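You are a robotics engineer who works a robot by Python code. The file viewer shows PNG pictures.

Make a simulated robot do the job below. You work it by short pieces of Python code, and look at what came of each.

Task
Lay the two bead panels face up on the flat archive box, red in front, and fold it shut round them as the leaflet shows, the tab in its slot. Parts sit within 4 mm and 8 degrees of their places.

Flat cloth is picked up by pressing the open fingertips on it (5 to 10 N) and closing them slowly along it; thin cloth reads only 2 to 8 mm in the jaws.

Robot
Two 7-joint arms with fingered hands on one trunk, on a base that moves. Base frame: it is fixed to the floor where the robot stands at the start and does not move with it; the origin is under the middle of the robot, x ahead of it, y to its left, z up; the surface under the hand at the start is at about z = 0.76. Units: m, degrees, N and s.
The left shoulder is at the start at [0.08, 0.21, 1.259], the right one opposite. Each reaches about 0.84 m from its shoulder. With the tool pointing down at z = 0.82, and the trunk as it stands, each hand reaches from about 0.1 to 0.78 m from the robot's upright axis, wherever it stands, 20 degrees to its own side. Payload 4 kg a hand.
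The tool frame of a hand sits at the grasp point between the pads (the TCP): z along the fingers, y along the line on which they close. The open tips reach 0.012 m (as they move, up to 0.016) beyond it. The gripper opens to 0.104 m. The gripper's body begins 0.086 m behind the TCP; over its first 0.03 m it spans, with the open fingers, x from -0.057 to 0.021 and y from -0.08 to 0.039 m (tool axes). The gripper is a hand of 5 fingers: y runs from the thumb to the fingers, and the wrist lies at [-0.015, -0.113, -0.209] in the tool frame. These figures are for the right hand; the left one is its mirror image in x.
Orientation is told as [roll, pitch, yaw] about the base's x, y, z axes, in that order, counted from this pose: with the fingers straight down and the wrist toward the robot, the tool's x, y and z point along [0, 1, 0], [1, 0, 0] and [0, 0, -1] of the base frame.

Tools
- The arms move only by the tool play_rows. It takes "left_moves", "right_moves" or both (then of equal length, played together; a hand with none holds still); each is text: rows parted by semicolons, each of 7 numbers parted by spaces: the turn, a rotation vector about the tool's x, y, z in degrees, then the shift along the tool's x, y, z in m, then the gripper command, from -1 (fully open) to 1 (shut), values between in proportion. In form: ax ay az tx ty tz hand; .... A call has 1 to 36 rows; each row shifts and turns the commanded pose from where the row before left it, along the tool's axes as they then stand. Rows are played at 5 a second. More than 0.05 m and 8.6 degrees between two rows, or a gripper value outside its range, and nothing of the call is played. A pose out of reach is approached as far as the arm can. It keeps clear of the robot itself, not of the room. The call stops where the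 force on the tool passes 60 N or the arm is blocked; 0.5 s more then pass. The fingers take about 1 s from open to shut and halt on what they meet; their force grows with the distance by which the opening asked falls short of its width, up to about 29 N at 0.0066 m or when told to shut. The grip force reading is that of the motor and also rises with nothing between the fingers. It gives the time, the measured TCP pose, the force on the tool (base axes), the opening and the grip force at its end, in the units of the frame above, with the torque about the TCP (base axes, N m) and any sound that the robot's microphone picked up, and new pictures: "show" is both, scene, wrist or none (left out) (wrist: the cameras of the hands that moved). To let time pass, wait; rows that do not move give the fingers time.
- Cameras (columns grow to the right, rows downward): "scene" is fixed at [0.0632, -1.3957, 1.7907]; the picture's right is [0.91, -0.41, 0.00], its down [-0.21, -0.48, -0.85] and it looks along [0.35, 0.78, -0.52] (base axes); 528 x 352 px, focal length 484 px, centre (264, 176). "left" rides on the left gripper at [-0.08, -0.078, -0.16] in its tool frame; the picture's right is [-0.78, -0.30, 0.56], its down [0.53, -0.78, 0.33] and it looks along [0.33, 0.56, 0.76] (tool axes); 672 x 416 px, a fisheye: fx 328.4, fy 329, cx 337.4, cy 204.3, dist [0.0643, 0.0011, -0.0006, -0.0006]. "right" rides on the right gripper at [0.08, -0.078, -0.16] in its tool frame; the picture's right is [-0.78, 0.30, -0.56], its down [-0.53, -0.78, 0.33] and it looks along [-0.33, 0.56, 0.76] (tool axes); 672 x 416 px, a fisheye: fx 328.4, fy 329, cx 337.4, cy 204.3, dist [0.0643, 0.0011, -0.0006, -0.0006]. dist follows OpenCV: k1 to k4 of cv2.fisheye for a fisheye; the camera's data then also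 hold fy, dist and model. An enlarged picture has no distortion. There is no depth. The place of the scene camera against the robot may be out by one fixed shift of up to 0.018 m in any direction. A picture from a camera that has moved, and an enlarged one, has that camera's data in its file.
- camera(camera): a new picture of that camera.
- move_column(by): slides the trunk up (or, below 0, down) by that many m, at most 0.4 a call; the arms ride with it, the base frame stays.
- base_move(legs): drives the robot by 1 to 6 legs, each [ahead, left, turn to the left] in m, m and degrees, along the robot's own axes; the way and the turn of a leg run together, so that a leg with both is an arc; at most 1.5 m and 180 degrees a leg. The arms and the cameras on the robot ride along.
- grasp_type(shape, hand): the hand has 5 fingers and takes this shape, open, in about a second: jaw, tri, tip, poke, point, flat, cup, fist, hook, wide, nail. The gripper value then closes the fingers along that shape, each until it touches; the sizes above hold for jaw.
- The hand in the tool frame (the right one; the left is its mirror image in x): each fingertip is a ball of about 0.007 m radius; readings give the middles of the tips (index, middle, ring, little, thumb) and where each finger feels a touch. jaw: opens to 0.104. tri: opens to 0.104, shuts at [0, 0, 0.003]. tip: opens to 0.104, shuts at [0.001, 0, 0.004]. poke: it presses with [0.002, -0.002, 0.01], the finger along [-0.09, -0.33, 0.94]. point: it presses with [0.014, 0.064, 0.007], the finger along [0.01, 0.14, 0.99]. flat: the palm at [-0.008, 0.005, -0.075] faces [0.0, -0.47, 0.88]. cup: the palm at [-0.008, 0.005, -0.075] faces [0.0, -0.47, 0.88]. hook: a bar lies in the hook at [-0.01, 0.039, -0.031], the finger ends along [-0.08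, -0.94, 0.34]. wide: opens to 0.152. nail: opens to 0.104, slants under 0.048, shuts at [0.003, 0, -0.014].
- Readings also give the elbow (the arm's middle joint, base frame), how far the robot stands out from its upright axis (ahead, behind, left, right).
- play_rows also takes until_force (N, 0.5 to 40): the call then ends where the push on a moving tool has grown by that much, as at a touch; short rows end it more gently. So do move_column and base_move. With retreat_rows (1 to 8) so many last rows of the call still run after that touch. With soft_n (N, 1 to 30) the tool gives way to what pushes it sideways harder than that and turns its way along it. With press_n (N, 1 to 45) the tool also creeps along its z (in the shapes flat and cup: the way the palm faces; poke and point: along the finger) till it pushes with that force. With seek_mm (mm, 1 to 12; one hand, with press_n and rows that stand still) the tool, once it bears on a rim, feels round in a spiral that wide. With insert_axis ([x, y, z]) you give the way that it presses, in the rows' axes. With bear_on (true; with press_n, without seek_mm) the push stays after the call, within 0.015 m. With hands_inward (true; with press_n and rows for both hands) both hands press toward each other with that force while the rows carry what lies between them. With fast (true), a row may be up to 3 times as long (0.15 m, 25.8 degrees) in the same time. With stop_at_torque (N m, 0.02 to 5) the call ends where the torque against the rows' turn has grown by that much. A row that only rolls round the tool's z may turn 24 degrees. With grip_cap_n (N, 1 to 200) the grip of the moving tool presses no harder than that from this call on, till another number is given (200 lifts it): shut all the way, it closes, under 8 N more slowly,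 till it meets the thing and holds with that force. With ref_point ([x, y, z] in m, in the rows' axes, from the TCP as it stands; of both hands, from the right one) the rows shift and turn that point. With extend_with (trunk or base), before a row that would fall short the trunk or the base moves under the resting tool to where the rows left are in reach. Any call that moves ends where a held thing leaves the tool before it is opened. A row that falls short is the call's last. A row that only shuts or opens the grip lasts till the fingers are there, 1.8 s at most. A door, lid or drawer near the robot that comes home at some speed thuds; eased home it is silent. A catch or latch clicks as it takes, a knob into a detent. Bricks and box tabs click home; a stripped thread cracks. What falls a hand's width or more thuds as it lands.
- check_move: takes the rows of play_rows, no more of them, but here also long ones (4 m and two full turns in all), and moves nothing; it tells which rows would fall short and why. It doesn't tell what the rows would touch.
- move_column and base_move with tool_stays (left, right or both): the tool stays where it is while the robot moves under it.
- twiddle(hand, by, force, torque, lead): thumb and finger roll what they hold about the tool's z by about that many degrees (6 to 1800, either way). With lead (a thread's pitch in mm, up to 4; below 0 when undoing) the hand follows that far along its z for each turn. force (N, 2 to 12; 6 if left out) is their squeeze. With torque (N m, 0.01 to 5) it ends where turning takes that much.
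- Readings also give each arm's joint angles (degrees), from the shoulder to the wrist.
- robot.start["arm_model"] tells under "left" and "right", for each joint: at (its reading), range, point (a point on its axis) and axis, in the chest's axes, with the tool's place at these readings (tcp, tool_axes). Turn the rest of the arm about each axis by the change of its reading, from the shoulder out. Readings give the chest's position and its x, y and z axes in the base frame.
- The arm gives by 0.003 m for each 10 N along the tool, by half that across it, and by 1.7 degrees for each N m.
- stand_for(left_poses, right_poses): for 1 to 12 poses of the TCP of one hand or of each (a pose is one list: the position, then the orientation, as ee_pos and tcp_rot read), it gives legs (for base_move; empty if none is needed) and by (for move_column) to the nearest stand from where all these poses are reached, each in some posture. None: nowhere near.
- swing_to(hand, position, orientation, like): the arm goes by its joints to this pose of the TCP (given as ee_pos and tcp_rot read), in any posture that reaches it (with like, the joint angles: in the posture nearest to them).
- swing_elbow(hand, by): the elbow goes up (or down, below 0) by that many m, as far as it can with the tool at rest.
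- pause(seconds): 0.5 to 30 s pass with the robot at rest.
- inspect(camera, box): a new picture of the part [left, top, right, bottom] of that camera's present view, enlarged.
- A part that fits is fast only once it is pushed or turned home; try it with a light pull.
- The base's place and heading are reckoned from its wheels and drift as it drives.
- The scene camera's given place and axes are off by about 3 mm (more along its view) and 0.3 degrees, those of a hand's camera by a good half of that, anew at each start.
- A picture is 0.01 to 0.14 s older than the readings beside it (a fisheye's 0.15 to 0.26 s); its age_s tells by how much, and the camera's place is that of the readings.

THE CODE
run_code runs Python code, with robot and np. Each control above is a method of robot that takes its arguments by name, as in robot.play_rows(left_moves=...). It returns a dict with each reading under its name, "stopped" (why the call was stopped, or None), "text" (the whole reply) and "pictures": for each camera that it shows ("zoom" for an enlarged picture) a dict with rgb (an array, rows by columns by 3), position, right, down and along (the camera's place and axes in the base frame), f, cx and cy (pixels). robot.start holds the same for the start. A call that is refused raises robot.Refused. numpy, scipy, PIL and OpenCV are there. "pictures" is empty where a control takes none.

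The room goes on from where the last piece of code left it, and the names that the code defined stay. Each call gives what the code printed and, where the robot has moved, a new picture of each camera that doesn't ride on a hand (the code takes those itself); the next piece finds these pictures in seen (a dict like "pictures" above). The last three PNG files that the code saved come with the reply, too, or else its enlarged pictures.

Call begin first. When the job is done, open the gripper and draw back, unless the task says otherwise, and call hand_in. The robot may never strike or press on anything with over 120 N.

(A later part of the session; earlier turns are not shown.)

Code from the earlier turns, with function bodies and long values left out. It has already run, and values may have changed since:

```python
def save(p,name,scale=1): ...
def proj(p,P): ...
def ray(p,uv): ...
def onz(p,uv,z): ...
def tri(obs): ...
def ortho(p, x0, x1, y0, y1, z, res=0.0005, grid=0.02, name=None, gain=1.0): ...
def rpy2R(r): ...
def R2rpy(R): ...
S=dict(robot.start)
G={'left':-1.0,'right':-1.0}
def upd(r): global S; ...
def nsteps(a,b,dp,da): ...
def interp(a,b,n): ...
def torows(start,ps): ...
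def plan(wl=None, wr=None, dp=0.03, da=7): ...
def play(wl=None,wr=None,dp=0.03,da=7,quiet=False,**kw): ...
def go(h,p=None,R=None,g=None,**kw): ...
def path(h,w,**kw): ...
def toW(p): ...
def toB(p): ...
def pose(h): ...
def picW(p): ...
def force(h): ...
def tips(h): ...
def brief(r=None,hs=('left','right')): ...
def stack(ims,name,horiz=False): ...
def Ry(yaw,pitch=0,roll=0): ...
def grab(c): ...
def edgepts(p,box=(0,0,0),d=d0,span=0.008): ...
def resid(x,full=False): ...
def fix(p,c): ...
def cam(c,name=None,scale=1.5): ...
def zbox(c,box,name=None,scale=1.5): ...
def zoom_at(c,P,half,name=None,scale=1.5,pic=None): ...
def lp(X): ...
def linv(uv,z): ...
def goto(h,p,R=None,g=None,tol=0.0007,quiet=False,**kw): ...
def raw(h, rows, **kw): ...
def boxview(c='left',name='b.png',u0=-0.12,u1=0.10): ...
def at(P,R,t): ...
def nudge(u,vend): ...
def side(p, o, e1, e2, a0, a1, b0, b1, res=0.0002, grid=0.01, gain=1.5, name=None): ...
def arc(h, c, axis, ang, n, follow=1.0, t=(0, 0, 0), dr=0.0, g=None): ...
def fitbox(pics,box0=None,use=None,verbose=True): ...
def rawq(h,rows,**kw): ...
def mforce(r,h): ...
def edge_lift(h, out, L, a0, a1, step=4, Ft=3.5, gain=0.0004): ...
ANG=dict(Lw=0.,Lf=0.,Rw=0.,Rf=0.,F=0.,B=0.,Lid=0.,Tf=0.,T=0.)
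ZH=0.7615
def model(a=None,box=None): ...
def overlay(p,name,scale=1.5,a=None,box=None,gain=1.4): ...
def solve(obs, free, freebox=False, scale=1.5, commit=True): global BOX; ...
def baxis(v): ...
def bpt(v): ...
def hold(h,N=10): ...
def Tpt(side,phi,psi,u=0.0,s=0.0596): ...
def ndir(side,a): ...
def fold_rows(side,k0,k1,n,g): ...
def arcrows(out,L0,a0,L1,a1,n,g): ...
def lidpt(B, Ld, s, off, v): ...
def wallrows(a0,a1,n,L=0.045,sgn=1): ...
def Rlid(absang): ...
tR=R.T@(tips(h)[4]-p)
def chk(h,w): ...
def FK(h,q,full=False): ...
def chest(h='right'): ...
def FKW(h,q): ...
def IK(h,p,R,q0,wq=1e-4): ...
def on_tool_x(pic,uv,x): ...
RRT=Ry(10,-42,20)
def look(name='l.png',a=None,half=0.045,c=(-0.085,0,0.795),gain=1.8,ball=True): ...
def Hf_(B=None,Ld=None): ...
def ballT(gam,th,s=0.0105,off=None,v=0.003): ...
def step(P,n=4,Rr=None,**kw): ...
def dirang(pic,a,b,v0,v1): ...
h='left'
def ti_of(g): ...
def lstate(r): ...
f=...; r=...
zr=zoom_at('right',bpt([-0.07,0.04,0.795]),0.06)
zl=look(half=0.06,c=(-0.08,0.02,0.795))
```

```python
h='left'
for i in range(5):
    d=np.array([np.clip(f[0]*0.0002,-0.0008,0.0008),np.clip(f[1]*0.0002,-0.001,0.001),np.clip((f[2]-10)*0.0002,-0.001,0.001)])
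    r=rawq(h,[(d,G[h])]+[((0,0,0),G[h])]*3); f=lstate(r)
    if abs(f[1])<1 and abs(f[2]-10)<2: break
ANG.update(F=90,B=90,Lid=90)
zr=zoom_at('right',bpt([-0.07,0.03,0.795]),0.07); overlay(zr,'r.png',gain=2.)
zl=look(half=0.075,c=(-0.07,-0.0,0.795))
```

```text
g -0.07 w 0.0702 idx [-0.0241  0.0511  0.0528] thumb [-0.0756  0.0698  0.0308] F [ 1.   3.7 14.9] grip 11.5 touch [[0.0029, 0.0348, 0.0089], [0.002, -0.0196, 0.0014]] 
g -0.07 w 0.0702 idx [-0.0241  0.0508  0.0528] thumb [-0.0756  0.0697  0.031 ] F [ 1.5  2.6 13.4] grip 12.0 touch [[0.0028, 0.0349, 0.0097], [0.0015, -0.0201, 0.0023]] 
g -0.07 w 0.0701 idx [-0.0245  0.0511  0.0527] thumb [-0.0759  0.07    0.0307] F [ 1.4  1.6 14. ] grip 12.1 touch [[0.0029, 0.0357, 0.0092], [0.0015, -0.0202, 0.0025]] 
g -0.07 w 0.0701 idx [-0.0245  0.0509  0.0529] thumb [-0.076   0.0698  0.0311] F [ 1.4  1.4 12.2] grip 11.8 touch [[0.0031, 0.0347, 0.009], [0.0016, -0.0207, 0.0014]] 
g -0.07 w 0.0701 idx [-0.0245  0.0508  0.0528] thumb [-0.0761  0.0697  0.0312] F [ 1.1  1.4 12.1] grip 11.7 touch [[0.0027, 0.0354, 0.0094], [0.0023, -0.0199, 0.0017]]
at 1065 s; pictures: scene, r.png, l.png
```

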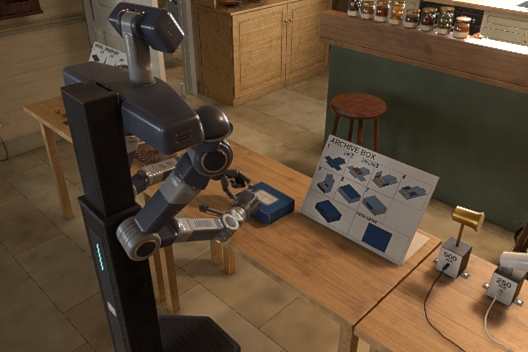

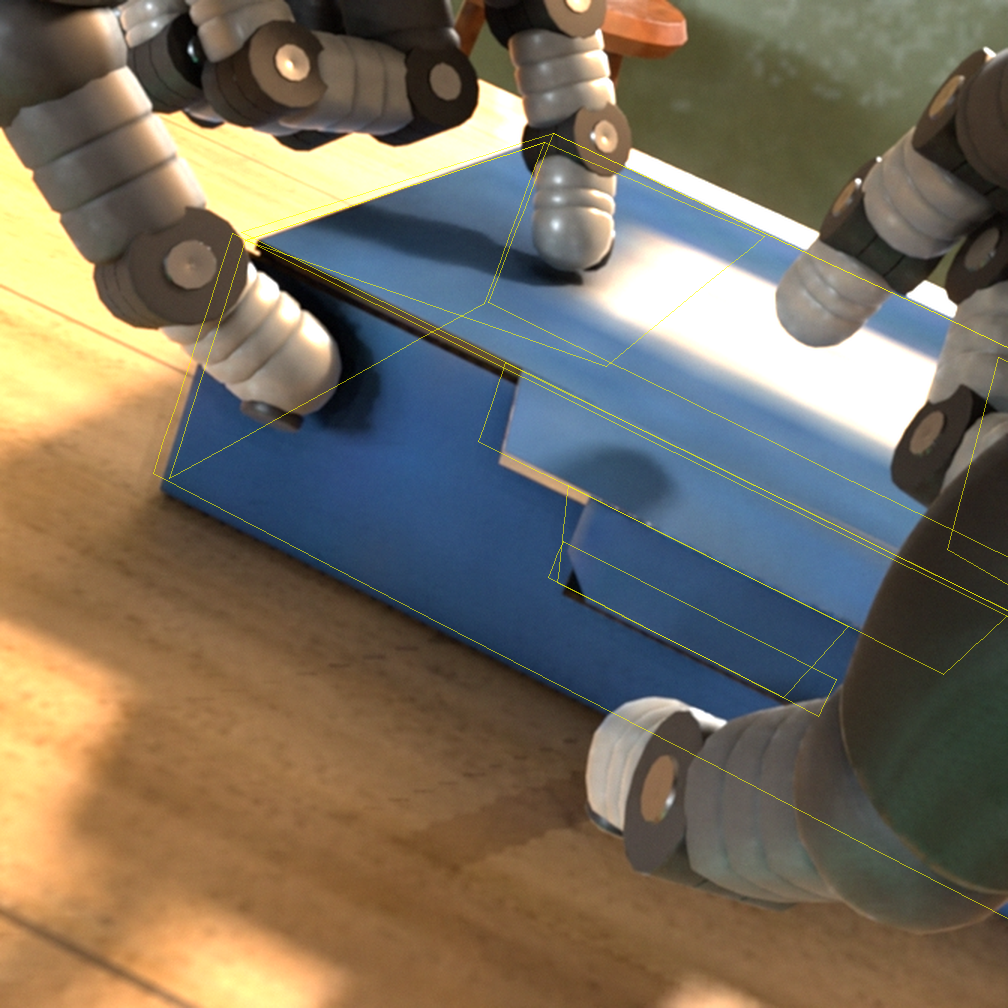

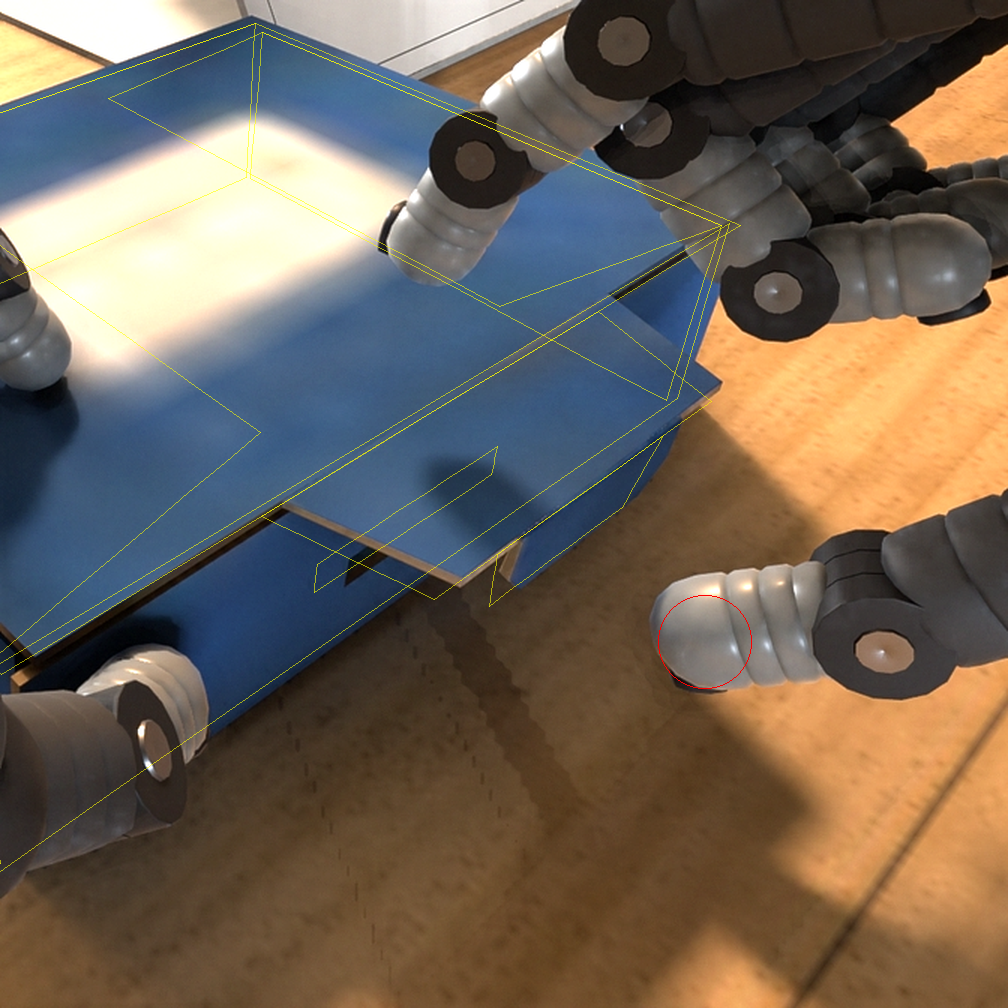

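```python
solve([(zr,{'Lid1l':(258,246),'F0l':(163,490),'Tf0l':(520,376),'Tf1l':(502,458),'S0l':(566,592)}),
       (zl,{'B1r':(252,19),'Lid1l':(36,661),'Tf0l':(287,508),'Tf1l':(460,582),'Tf1r':(720,386),'Tf0r':(614,298)})],['Tf'],freebox=True)
print(Hf_())
zr=zoom_at('right',bpt([-0.07,0.03,0.795]),0.07); overlay(zr,'r.png',gain=2.)
zl=look(half=0.05,c=(-0.075,0.005,0.795))
```

```text
{'Tf': 0.4} box [ 0.0249 -0.0053] 1.27 res mm [0.3 0.4 1.  0.7 0.5 0.5 1.  0.3 0.5 0.5 1.3]
[-0.069   0.0468]
at 1065 s; pictures: r.png, l.png
```

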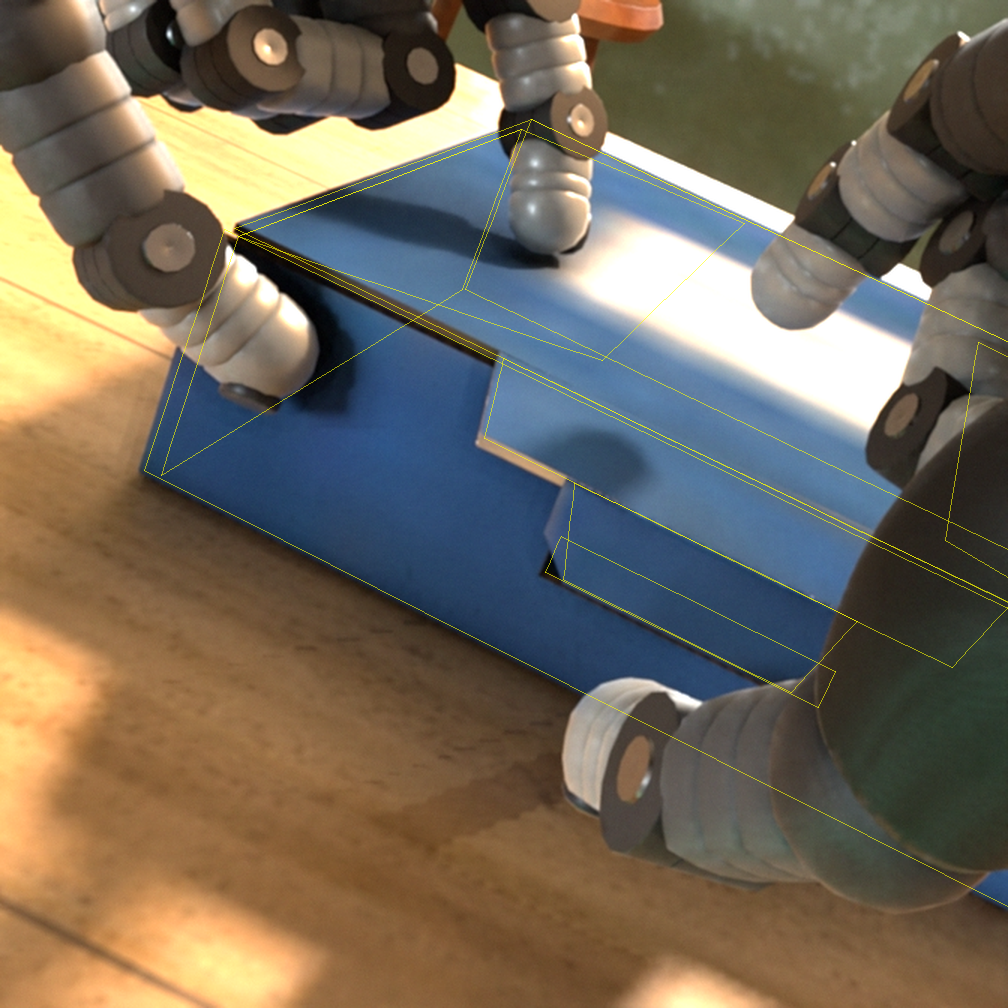

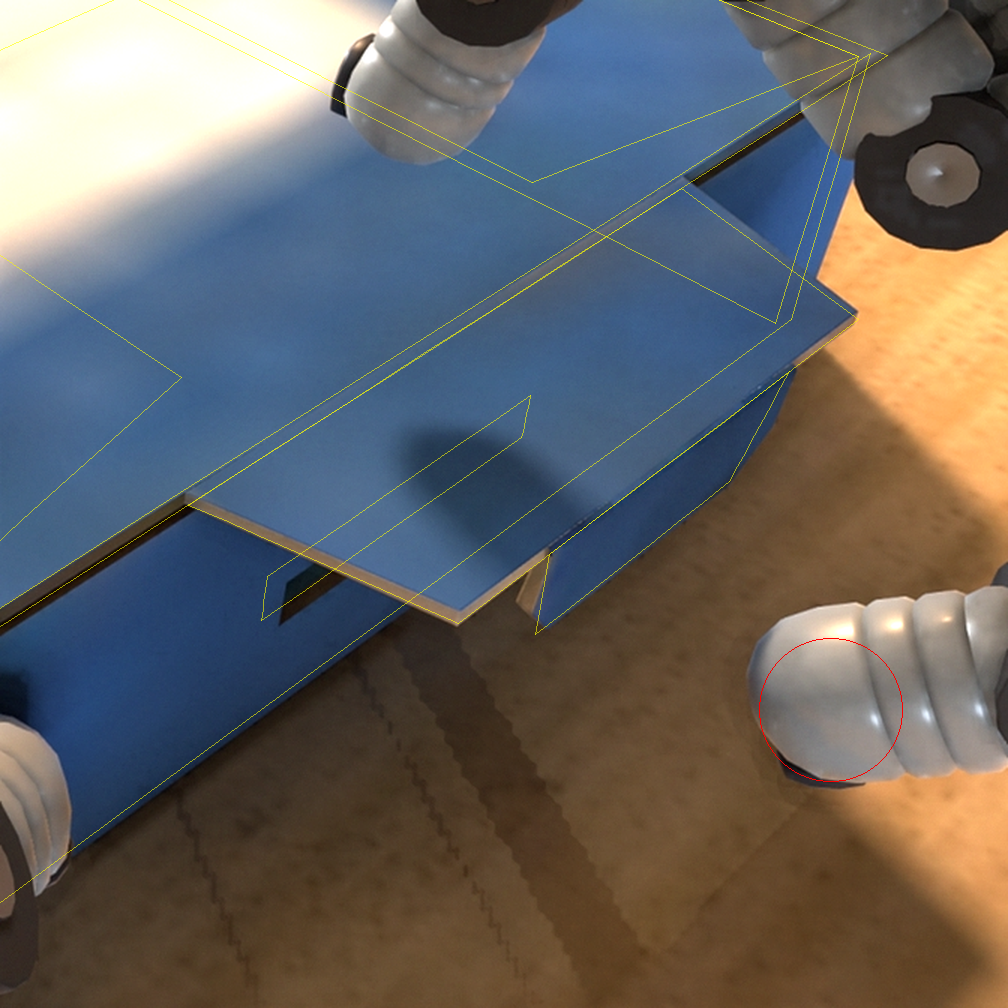

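```python
h='right'
def ballF(gam,s=0.019,off=None,v=0.002):
    off=np.interp(gam,[50,90],[0.0102,0.0085]) if off is None else off
    g=np.radians(gam); q=Hf_()+s*np.array([-np.cos(g),-np.sin(g)])+off*np.array([-np.sin(g),np.cos(g)])
    return bpt([q[0],v,ZH+q[1]])
r=path(h,[(at(bpt([-0.116,0.002,ZH+0.063]),RRT,tR),RRT,None),(at(bpt([-0.088,0.002,ZH+0.063]),RRT,tR),RRT,None)],dp=0.006)
for gam in (0,15,30,43,55):
    r=step(ballF(gam))
zl=look(a=dict(Tf=55),c=(-0.075,0.005,0.79)); zr=zoom_at('right',bpt([-0.075,0.01,0.79]),0.04); overlay(zr,'r.png',a=dict(Tf=55),gain=2.5)
```

```text
right p [-0.0393 -0.0015  0.851 ] rpy [ 20.2 -41.9  10. ] F [-1.3  0.2 -0.8] M [-0.   -0.03 -0.02] w 0.0561 g 0.0 J [17.5, -35.0, -23.4, 107.6, 89.7, -21.1, -92.5]
   > left_touch: [[0.003, 0.0348, 0.0094], -, -, -, [0.0018, -0.0198, 0.0017]]
ball [-0.0879 -0.0006  0.0569] FR [ 0.3 -0.2 -0.2] FL [ 0.4  0.5 12. ] touch None  []
ball [-0.0917 -0.0011  0.051 ] FR [0.1 0.3 1.2] FL [ 0.4  0.5 11.9] touch [None, None, None, None, [-0.0057, -0.0374, 0.0112]]  []
ball [-0.0923  0.0008  0.0486] FR [-0.6 -0.9  1.9] FL [ 0.7  0.6 11.8] touch [None, None, None, None, [-0.0058, -0.0396, 0.0105]]  []
ball [-0.0914 -0.0001  0.0397] FR [-0.7  0.2  1.8] FL [ 0.5  0.2 11.9] touch [None, None, None, None, [-0.0058, -0.0397, 0.0112]]  []
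ball [-0.0906 -0.0016  0.0339] FR [-2.7 -0.7 -1.1] FL [ 0.9  0.7 11.9] touch [None, None, None, None, [-0.005, -0.0404, 0.0105]]  []
at 1076 s; pictures: scene, l.png, r.png
```

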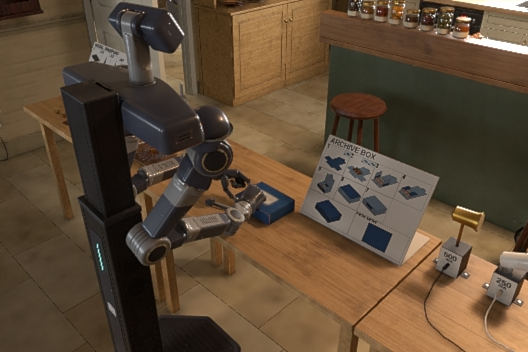

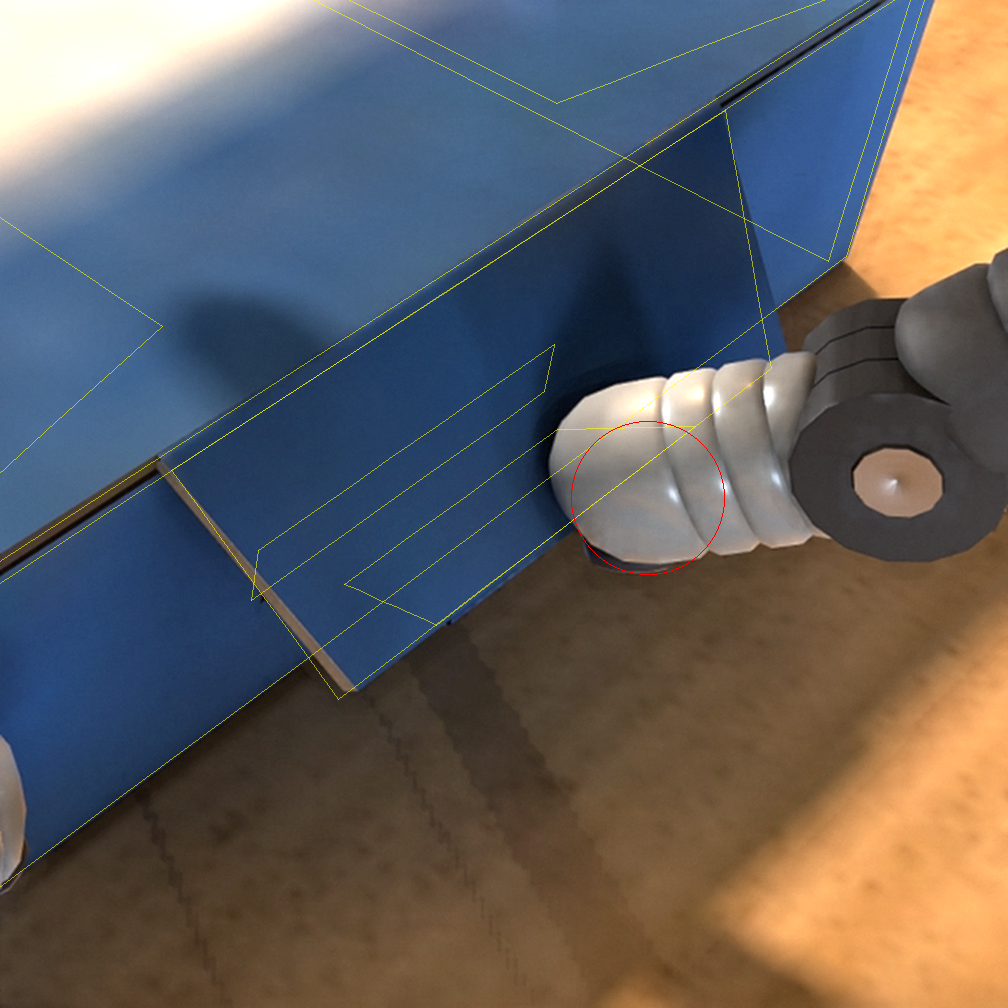

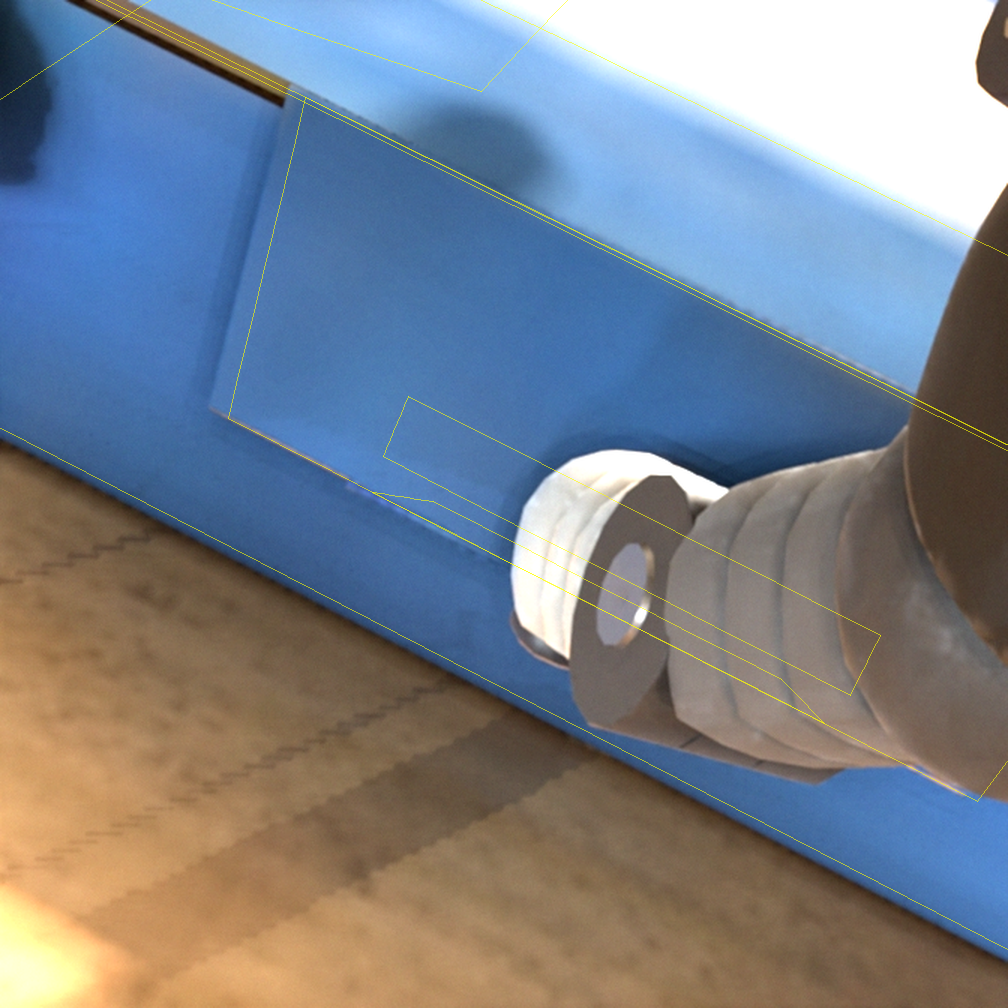

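```python
h='right'
def snd(r): return [l for l in r['text'].split('\n') if any(k in l.lower() for k in ('sound','heard','click','microphone'))]
for d in ((0.002,0,0.0005),(0.002,0,0.0),(0.002,0,-0.0005)):
    r=rawq(h,[(baxis(d)/3,G[h])]*3+[((0,0,0),G[h])]*4)
    print('ball',(tips('right')[4]-bpt([0,0,ZH])).round(4),'FR',mforce(r,'right').round(1),'FL',mforce(r,'left').round(1),r.get('right_touch'),snd(r))
zl=look(a=dict(Tf=70),c=(-0.075,0.005,0.79)); zr=zoom_at('right',bpt([-0.075,0.01,0.79]),0.04); overlay(zr,'r.png',a=dict(Tf=70),gain=2.5)
```

```text
ball [-0.0881 -0.0018  0.0339] FR [-4.6 -1.9 -3.8] FL [ 2.1  0.4 11.5] [None, None, None, None, [-0.0049, -0.0393, 0.0094]] []
ball [-0.0854 -0.0014  0.0337] FR [-5.2 -2.9 -4.9] FL [ 2.9  1.  11.6] [None, None, None, None, [-0.0047, -0.038, 0.0095]] []
ball [-0.0844 -0.0004  0.032 ] FR [-5.1 -2.9 -4.4] FL [ 3.2  1.4 11.3] [None, None, None, None, [-0.0037, -0.0369, 0.0105]] []
at 1082 s; pictures: scene, l.png, r.png
```

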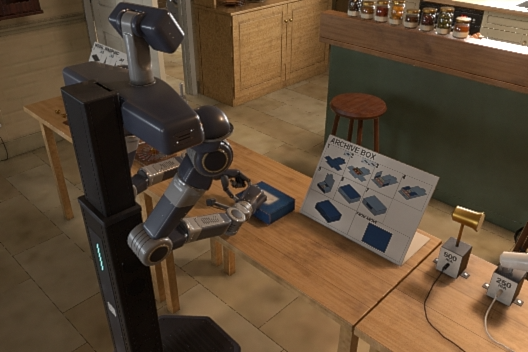

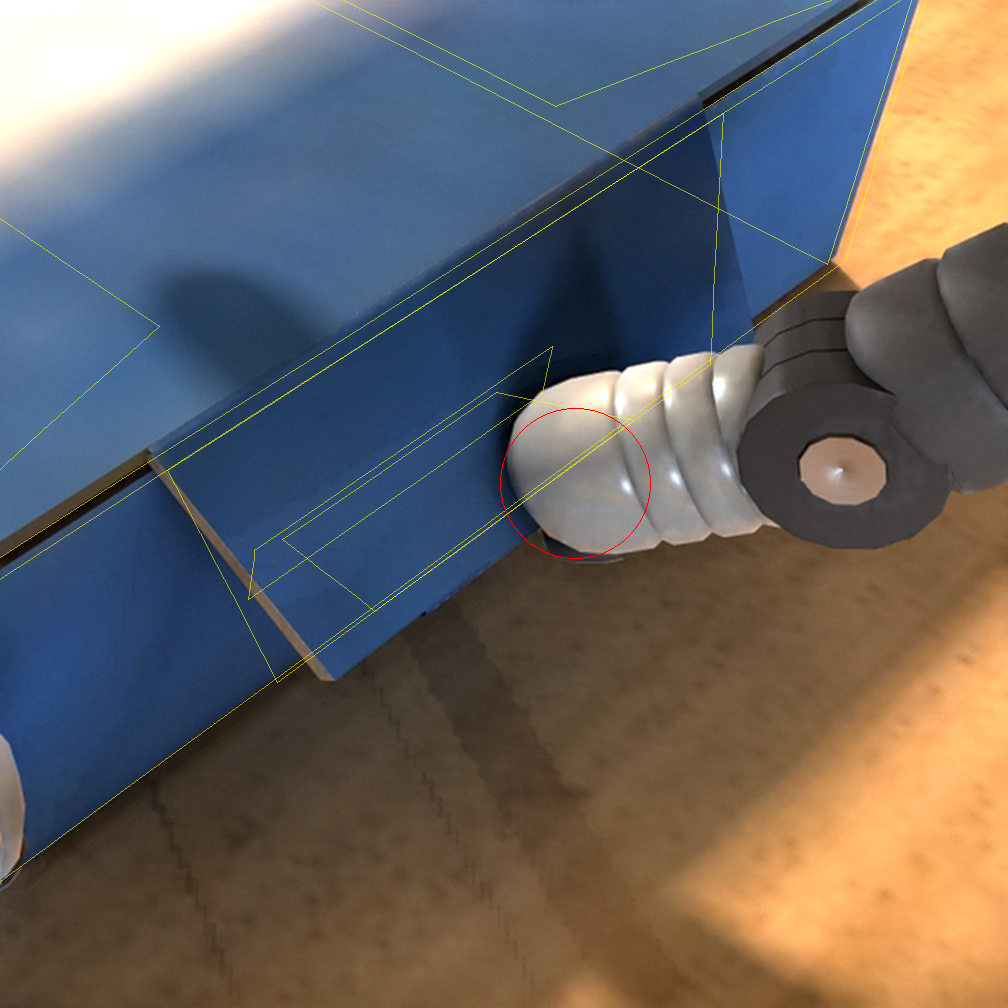

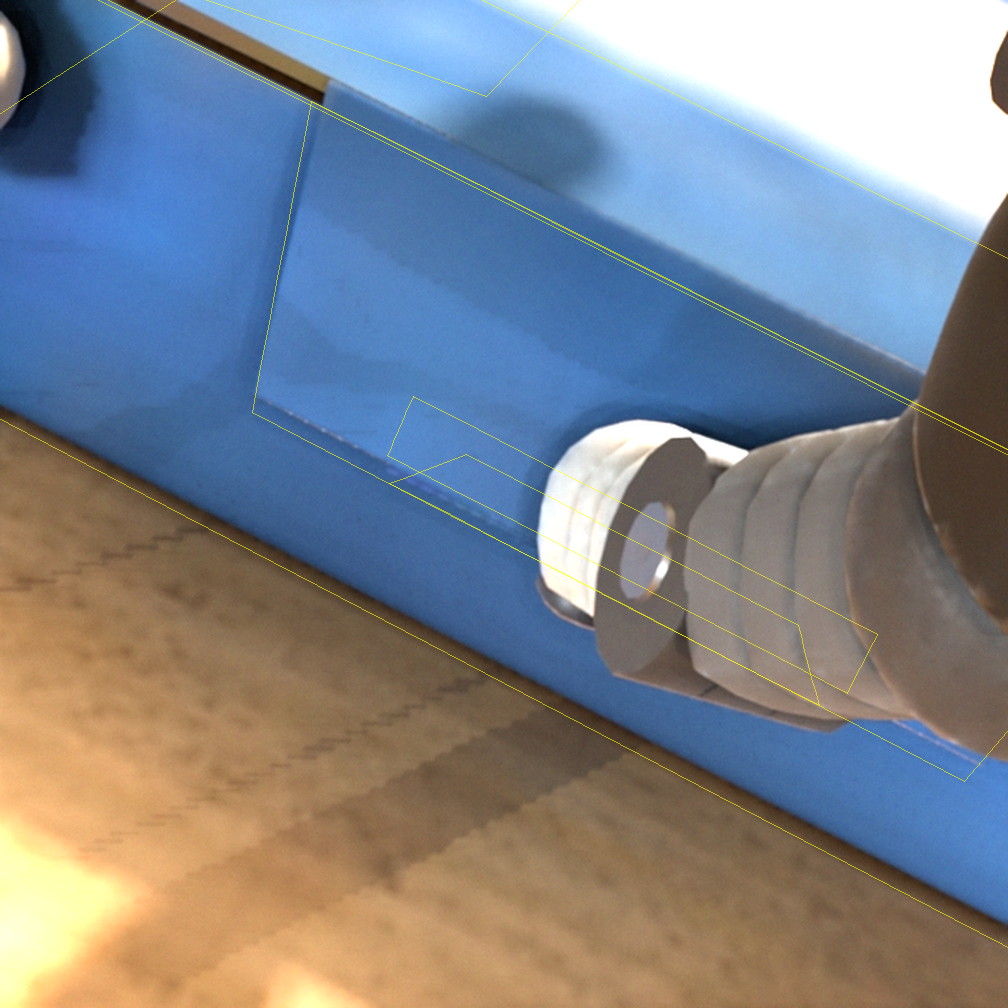

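```python
h='right'
r=rawq(h,[(baxis((-0.0015,0,-0.0003)),G[h])]*6+[((0,0,0),G[h])]*3)
print('ball',(tips('right')[4]-bpt([0,0,ZH])).round(4),'FR',mforce(r,'right').round(1),'FL',mforce(r,'left').round(1),r.get('right_touch'),snd(r))
r=rawq(h,[(baxis((-0.003,0,0.0005)),G[h])]*6+[((0,0,0),G[h])]*3)
print('ball',(tips('right')[4]-bpt([0,0,ZH])).round(4),'FR',mforce(r,'right').round(1),'FL',mforce(r,'left').round(1),r.get('right_touch'),snd(r))
f=lstate(r)
zl=look(a=dict(Tf=30),c=(-0.075,0.005,0.79),half=0.06); zr=zoom_at('right',bpt([-0.075,0.02,0.79]),0.06); overlay(zr,'r.png',a=dict(Tf=30),gain=2.5)
```

```text
ball [-0.0897  0.0003  0.0344] FR [-1.6 -1.7 -0.8] FL [ 2.5  1.7 11.6] [None, None, None, None, [-0.0042, -0.0341, 0.0092]] []
ball [-0.1083  0.0003  0.0358] FR [ 0.1  0.2 -0. ] FL [ 2.3  1.1 11.6] None []
g -0.07 w 0.0702 idx [-0.0222  0.0548  0.0516] thumb [-0.074   0.0733  0.0311] F [ 2.3  1.1 11.6] grip 12.1 touch [[0.0035, 0.0362, 0.0086], [0.0019, -0.0201, 0.0018]]
at 1087 s; pictures: scene, l.png, r.png
```

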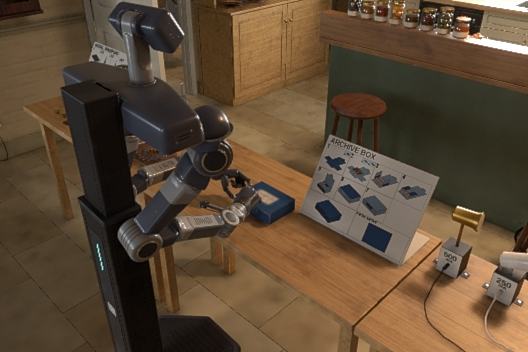

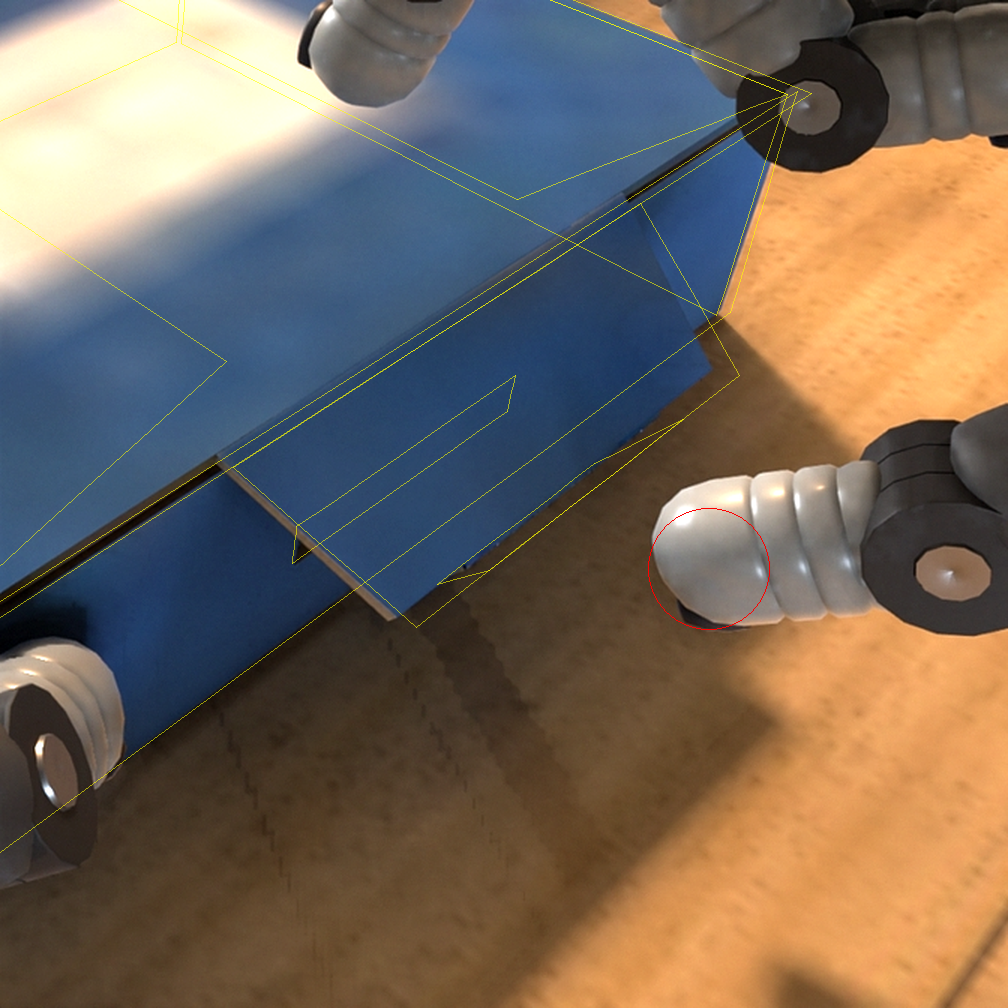

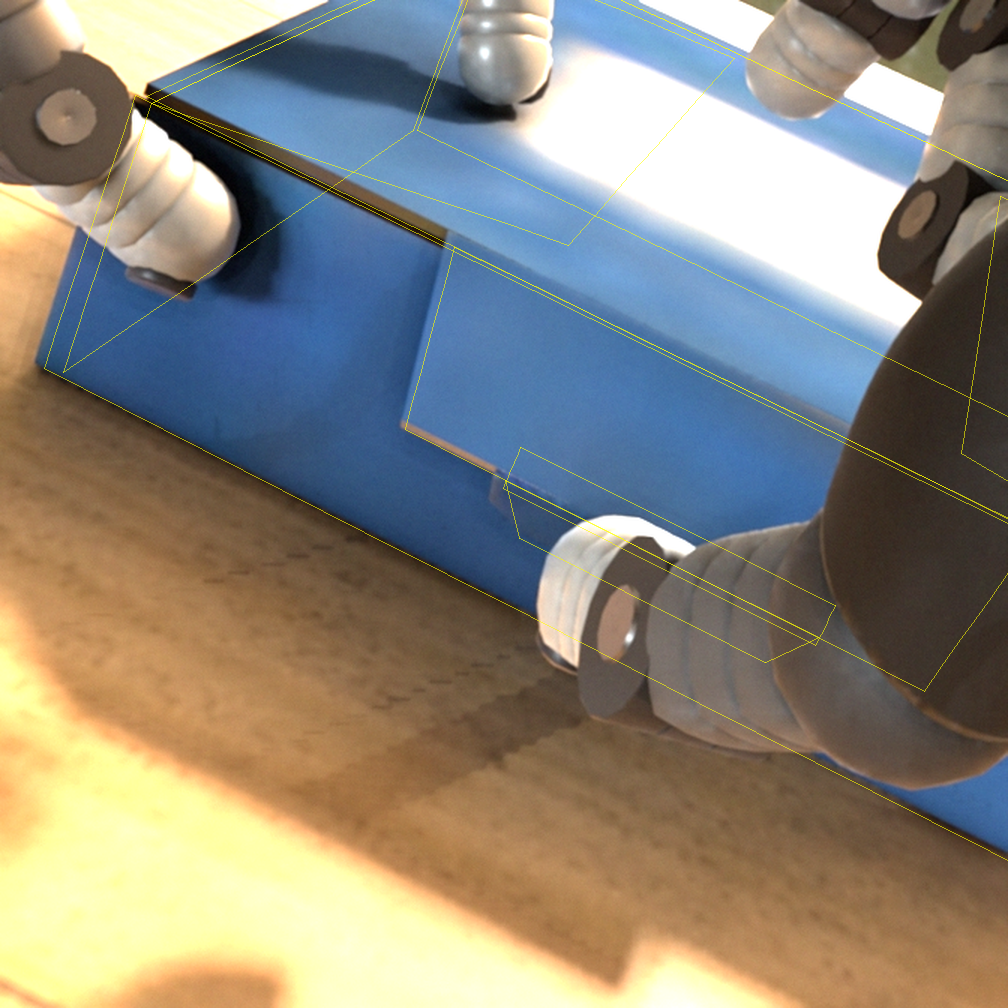

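```python
ANG.update(Tf=33)
solve([(zr,{'Lid1l':(149,92),'F0l':(38,362),'Tf0l':(446,238),'Tf1l':(403,424)}),
       (zl,{'Tf0l':(217,459),'Tf1l':(394,618),'Tf1r':(709,370),'Tf0r':(625,198),'F0r':(720,315)})],['Tf'],freebox=True)
nl=RRT@(np.array([-0.005,-0.040,0.0107])-tR); print('nail rel. ball',nl.round(4))
def ballF(gam,s=0.019,v=0.002):
    g=np.radians(gam); e=np.array([-np.cos(g),-np.sin(g)]); n=np.array([-np.sin(g),np.cos(g)]); nn=nl[[0,2]]
    off=max(0.0073,-nn@n)+0.001
    sb=s-max(0,nn@e)*np.interp(gam,[70,90],[1,0.3])
    q=Hf_()+sb*e+off*n
    return bpt([q[0],v,ZH+q[1]])
for gm in (30,45,55,65,75,90): print(gm,(ballF(gm)-bpt([0,0,ZH])).round(4))
```

```text
{'Tf': 32.5} box [ 0.0268 -0.0041] 1.37 res mm [0.5 0.9 0.8 0.1 0.6 0.8 1.1 0.4 1.1]
nail rel. ball [ 0.0026 -0.0019 -0.0096]
30 [-0.0885 -0.0001  0.0478]
45 [-0.0857 -0.0001  0.0437]
55 [-0.0833  0.      0.0414]
65 [-0.0814  0.0001  0.04  ]
75 [-0.0801  0.0001  0.0375]
90 [-0.0773  0.0001  0.0307]
at 1087 s; pictures: none, as the robot has not moved
```

```python
h='right'
r=path(h,[(at(bpt([-0.108,0.002,ZH+0.053]),RRT,tR),RRT,None),(at(bpt([-0.090,0.002,ZH+0.054]),RRT,tR),RRT,None)],dp=0.005,quiet=True)
for gam in (30,43,55,64):
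    r=step(ballF(gam,s=0.020))
zl=look(a=dict(Tf=64),c=(-0.075,0.005,0.79)); zr=zoom_at('right',bpt([-0.075,0.01,0.79]),0.04); overlay(zr,'r.png',a=dict(Tf=64),gain=2.5)
```

```text
ball [-0.0902  0.0003  0.0485] FR [ 0.  -0.4  0.2] FL [ 1.4  0.7 12. ] touch None  []
ball [-0.0876 -0.0013  0.0439] FR [-0.1  0.   1. ] FL [ 1.4  1.2 12. ] touch [None, None, None, None, [-0.0045, -0.0385, 0.0107]]  []
ball [-0.0858 -0.0009  0.0373] FR [-0.6 -0.1  1.1] FL [ 1.5  0.5 11.8] touch [None, None, None, None, [-0.0055, -0.0403, 0.0114]]  []
ball [-0.0819 -0.0006  0.0415] FR [-1.7 -0.3  0.4] FL [ 1.5  0.7 11.7] touch [None, None, None, None, [-0.0053, -0.0393, 0.0106]]  []
at 1095 s; pictures: scene, l.png, r.png
```

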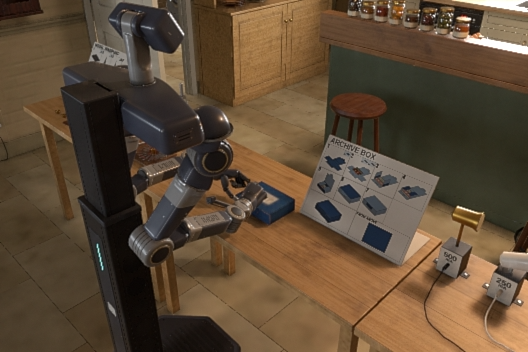

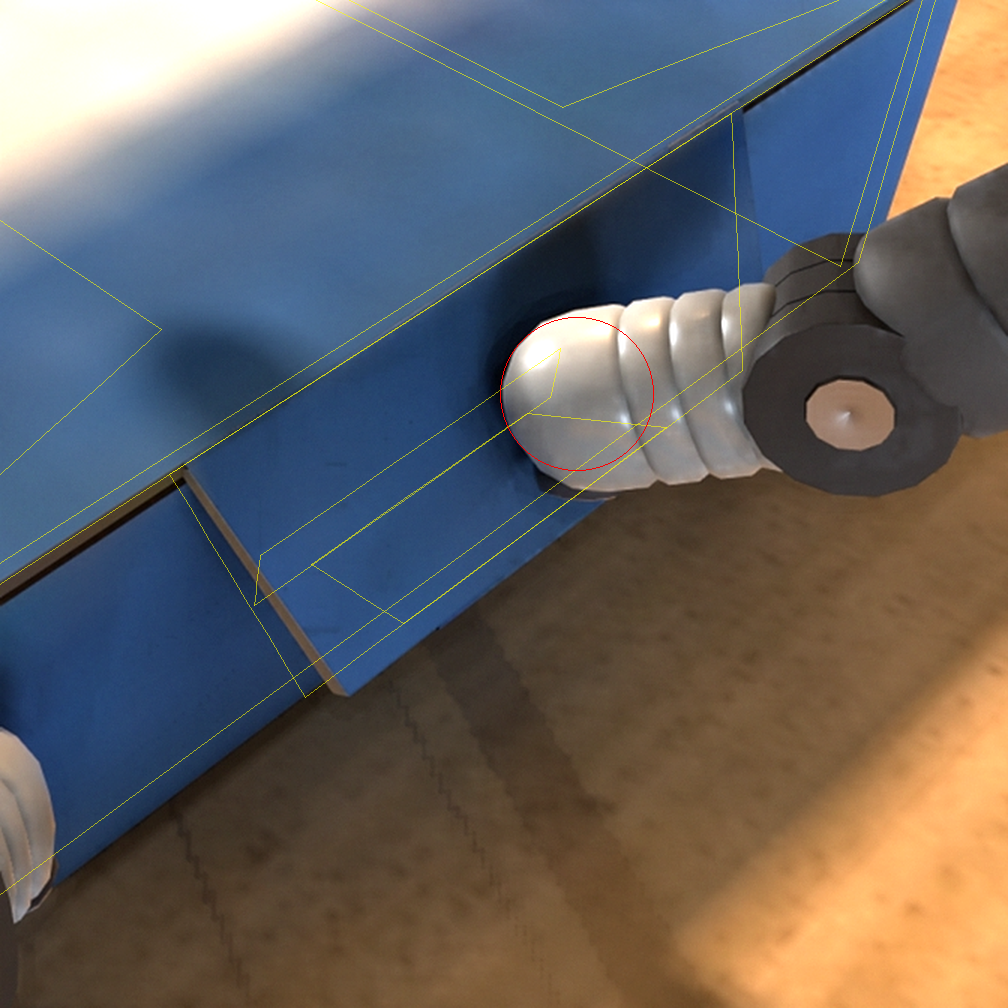

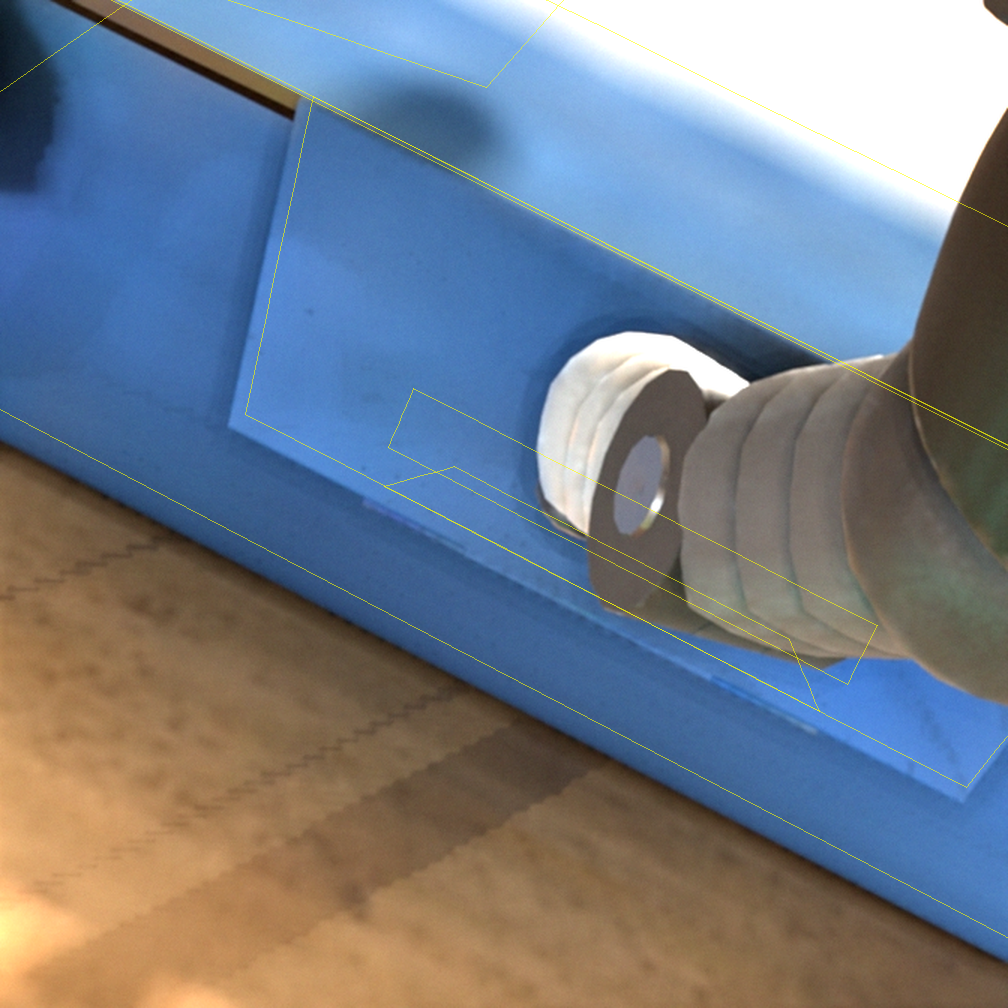

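```python
h='right'
def push(d,n=3):
    r=rawq(h,[(baxis(d)/n,G[h])]*n+[((0,0,0),G[h])]*4)
    print('ball',(tips('right')[4]-bpt([0,0,ZH])).round(4),'FR',mforce(r,'right').round(1),'FL',mforce(r,'left').round(1),(r.get('right_touch') or [None]*5)[4],snd(r),r['stopped'] or ''); return r
for d in ((0.0013,0,-0.001),(0.0013,0,-0.001),(0.0012,0,-0.0015)): r=push(d)
zl=look(a=dict(Tf=73),c=(-0.075,0.005,0.79)); zr=zoom_at('right',bpt([-0.075,0.01,0.79]),0.04); overlay(zr,'r.png',a=dict(Tf=73),gain=2.5)
```

```text
ball [-0.0807 -0.0008  0.04  ] FR [-1.6 -0.3  1. ] FL [ 1.6  0.4 11.6] [-0.006, -0.0379, 0.0114] [] 
ball [-0.079   0.0007  0.038 ] FR [-1.2  0.   1. ] FL [ 1.5  0.5 11.7] [-0.0058, -0.0382, 0.0109] [] 
ball [-0.0792 -0.0012  0.0364] FR [-1.9  0.7  0.4] FL [ 1.5  0.5 11.6] [-0.0037, -0.0365, 0.009] []
at 1099 s; pictures: scene, l.png, r.png
```

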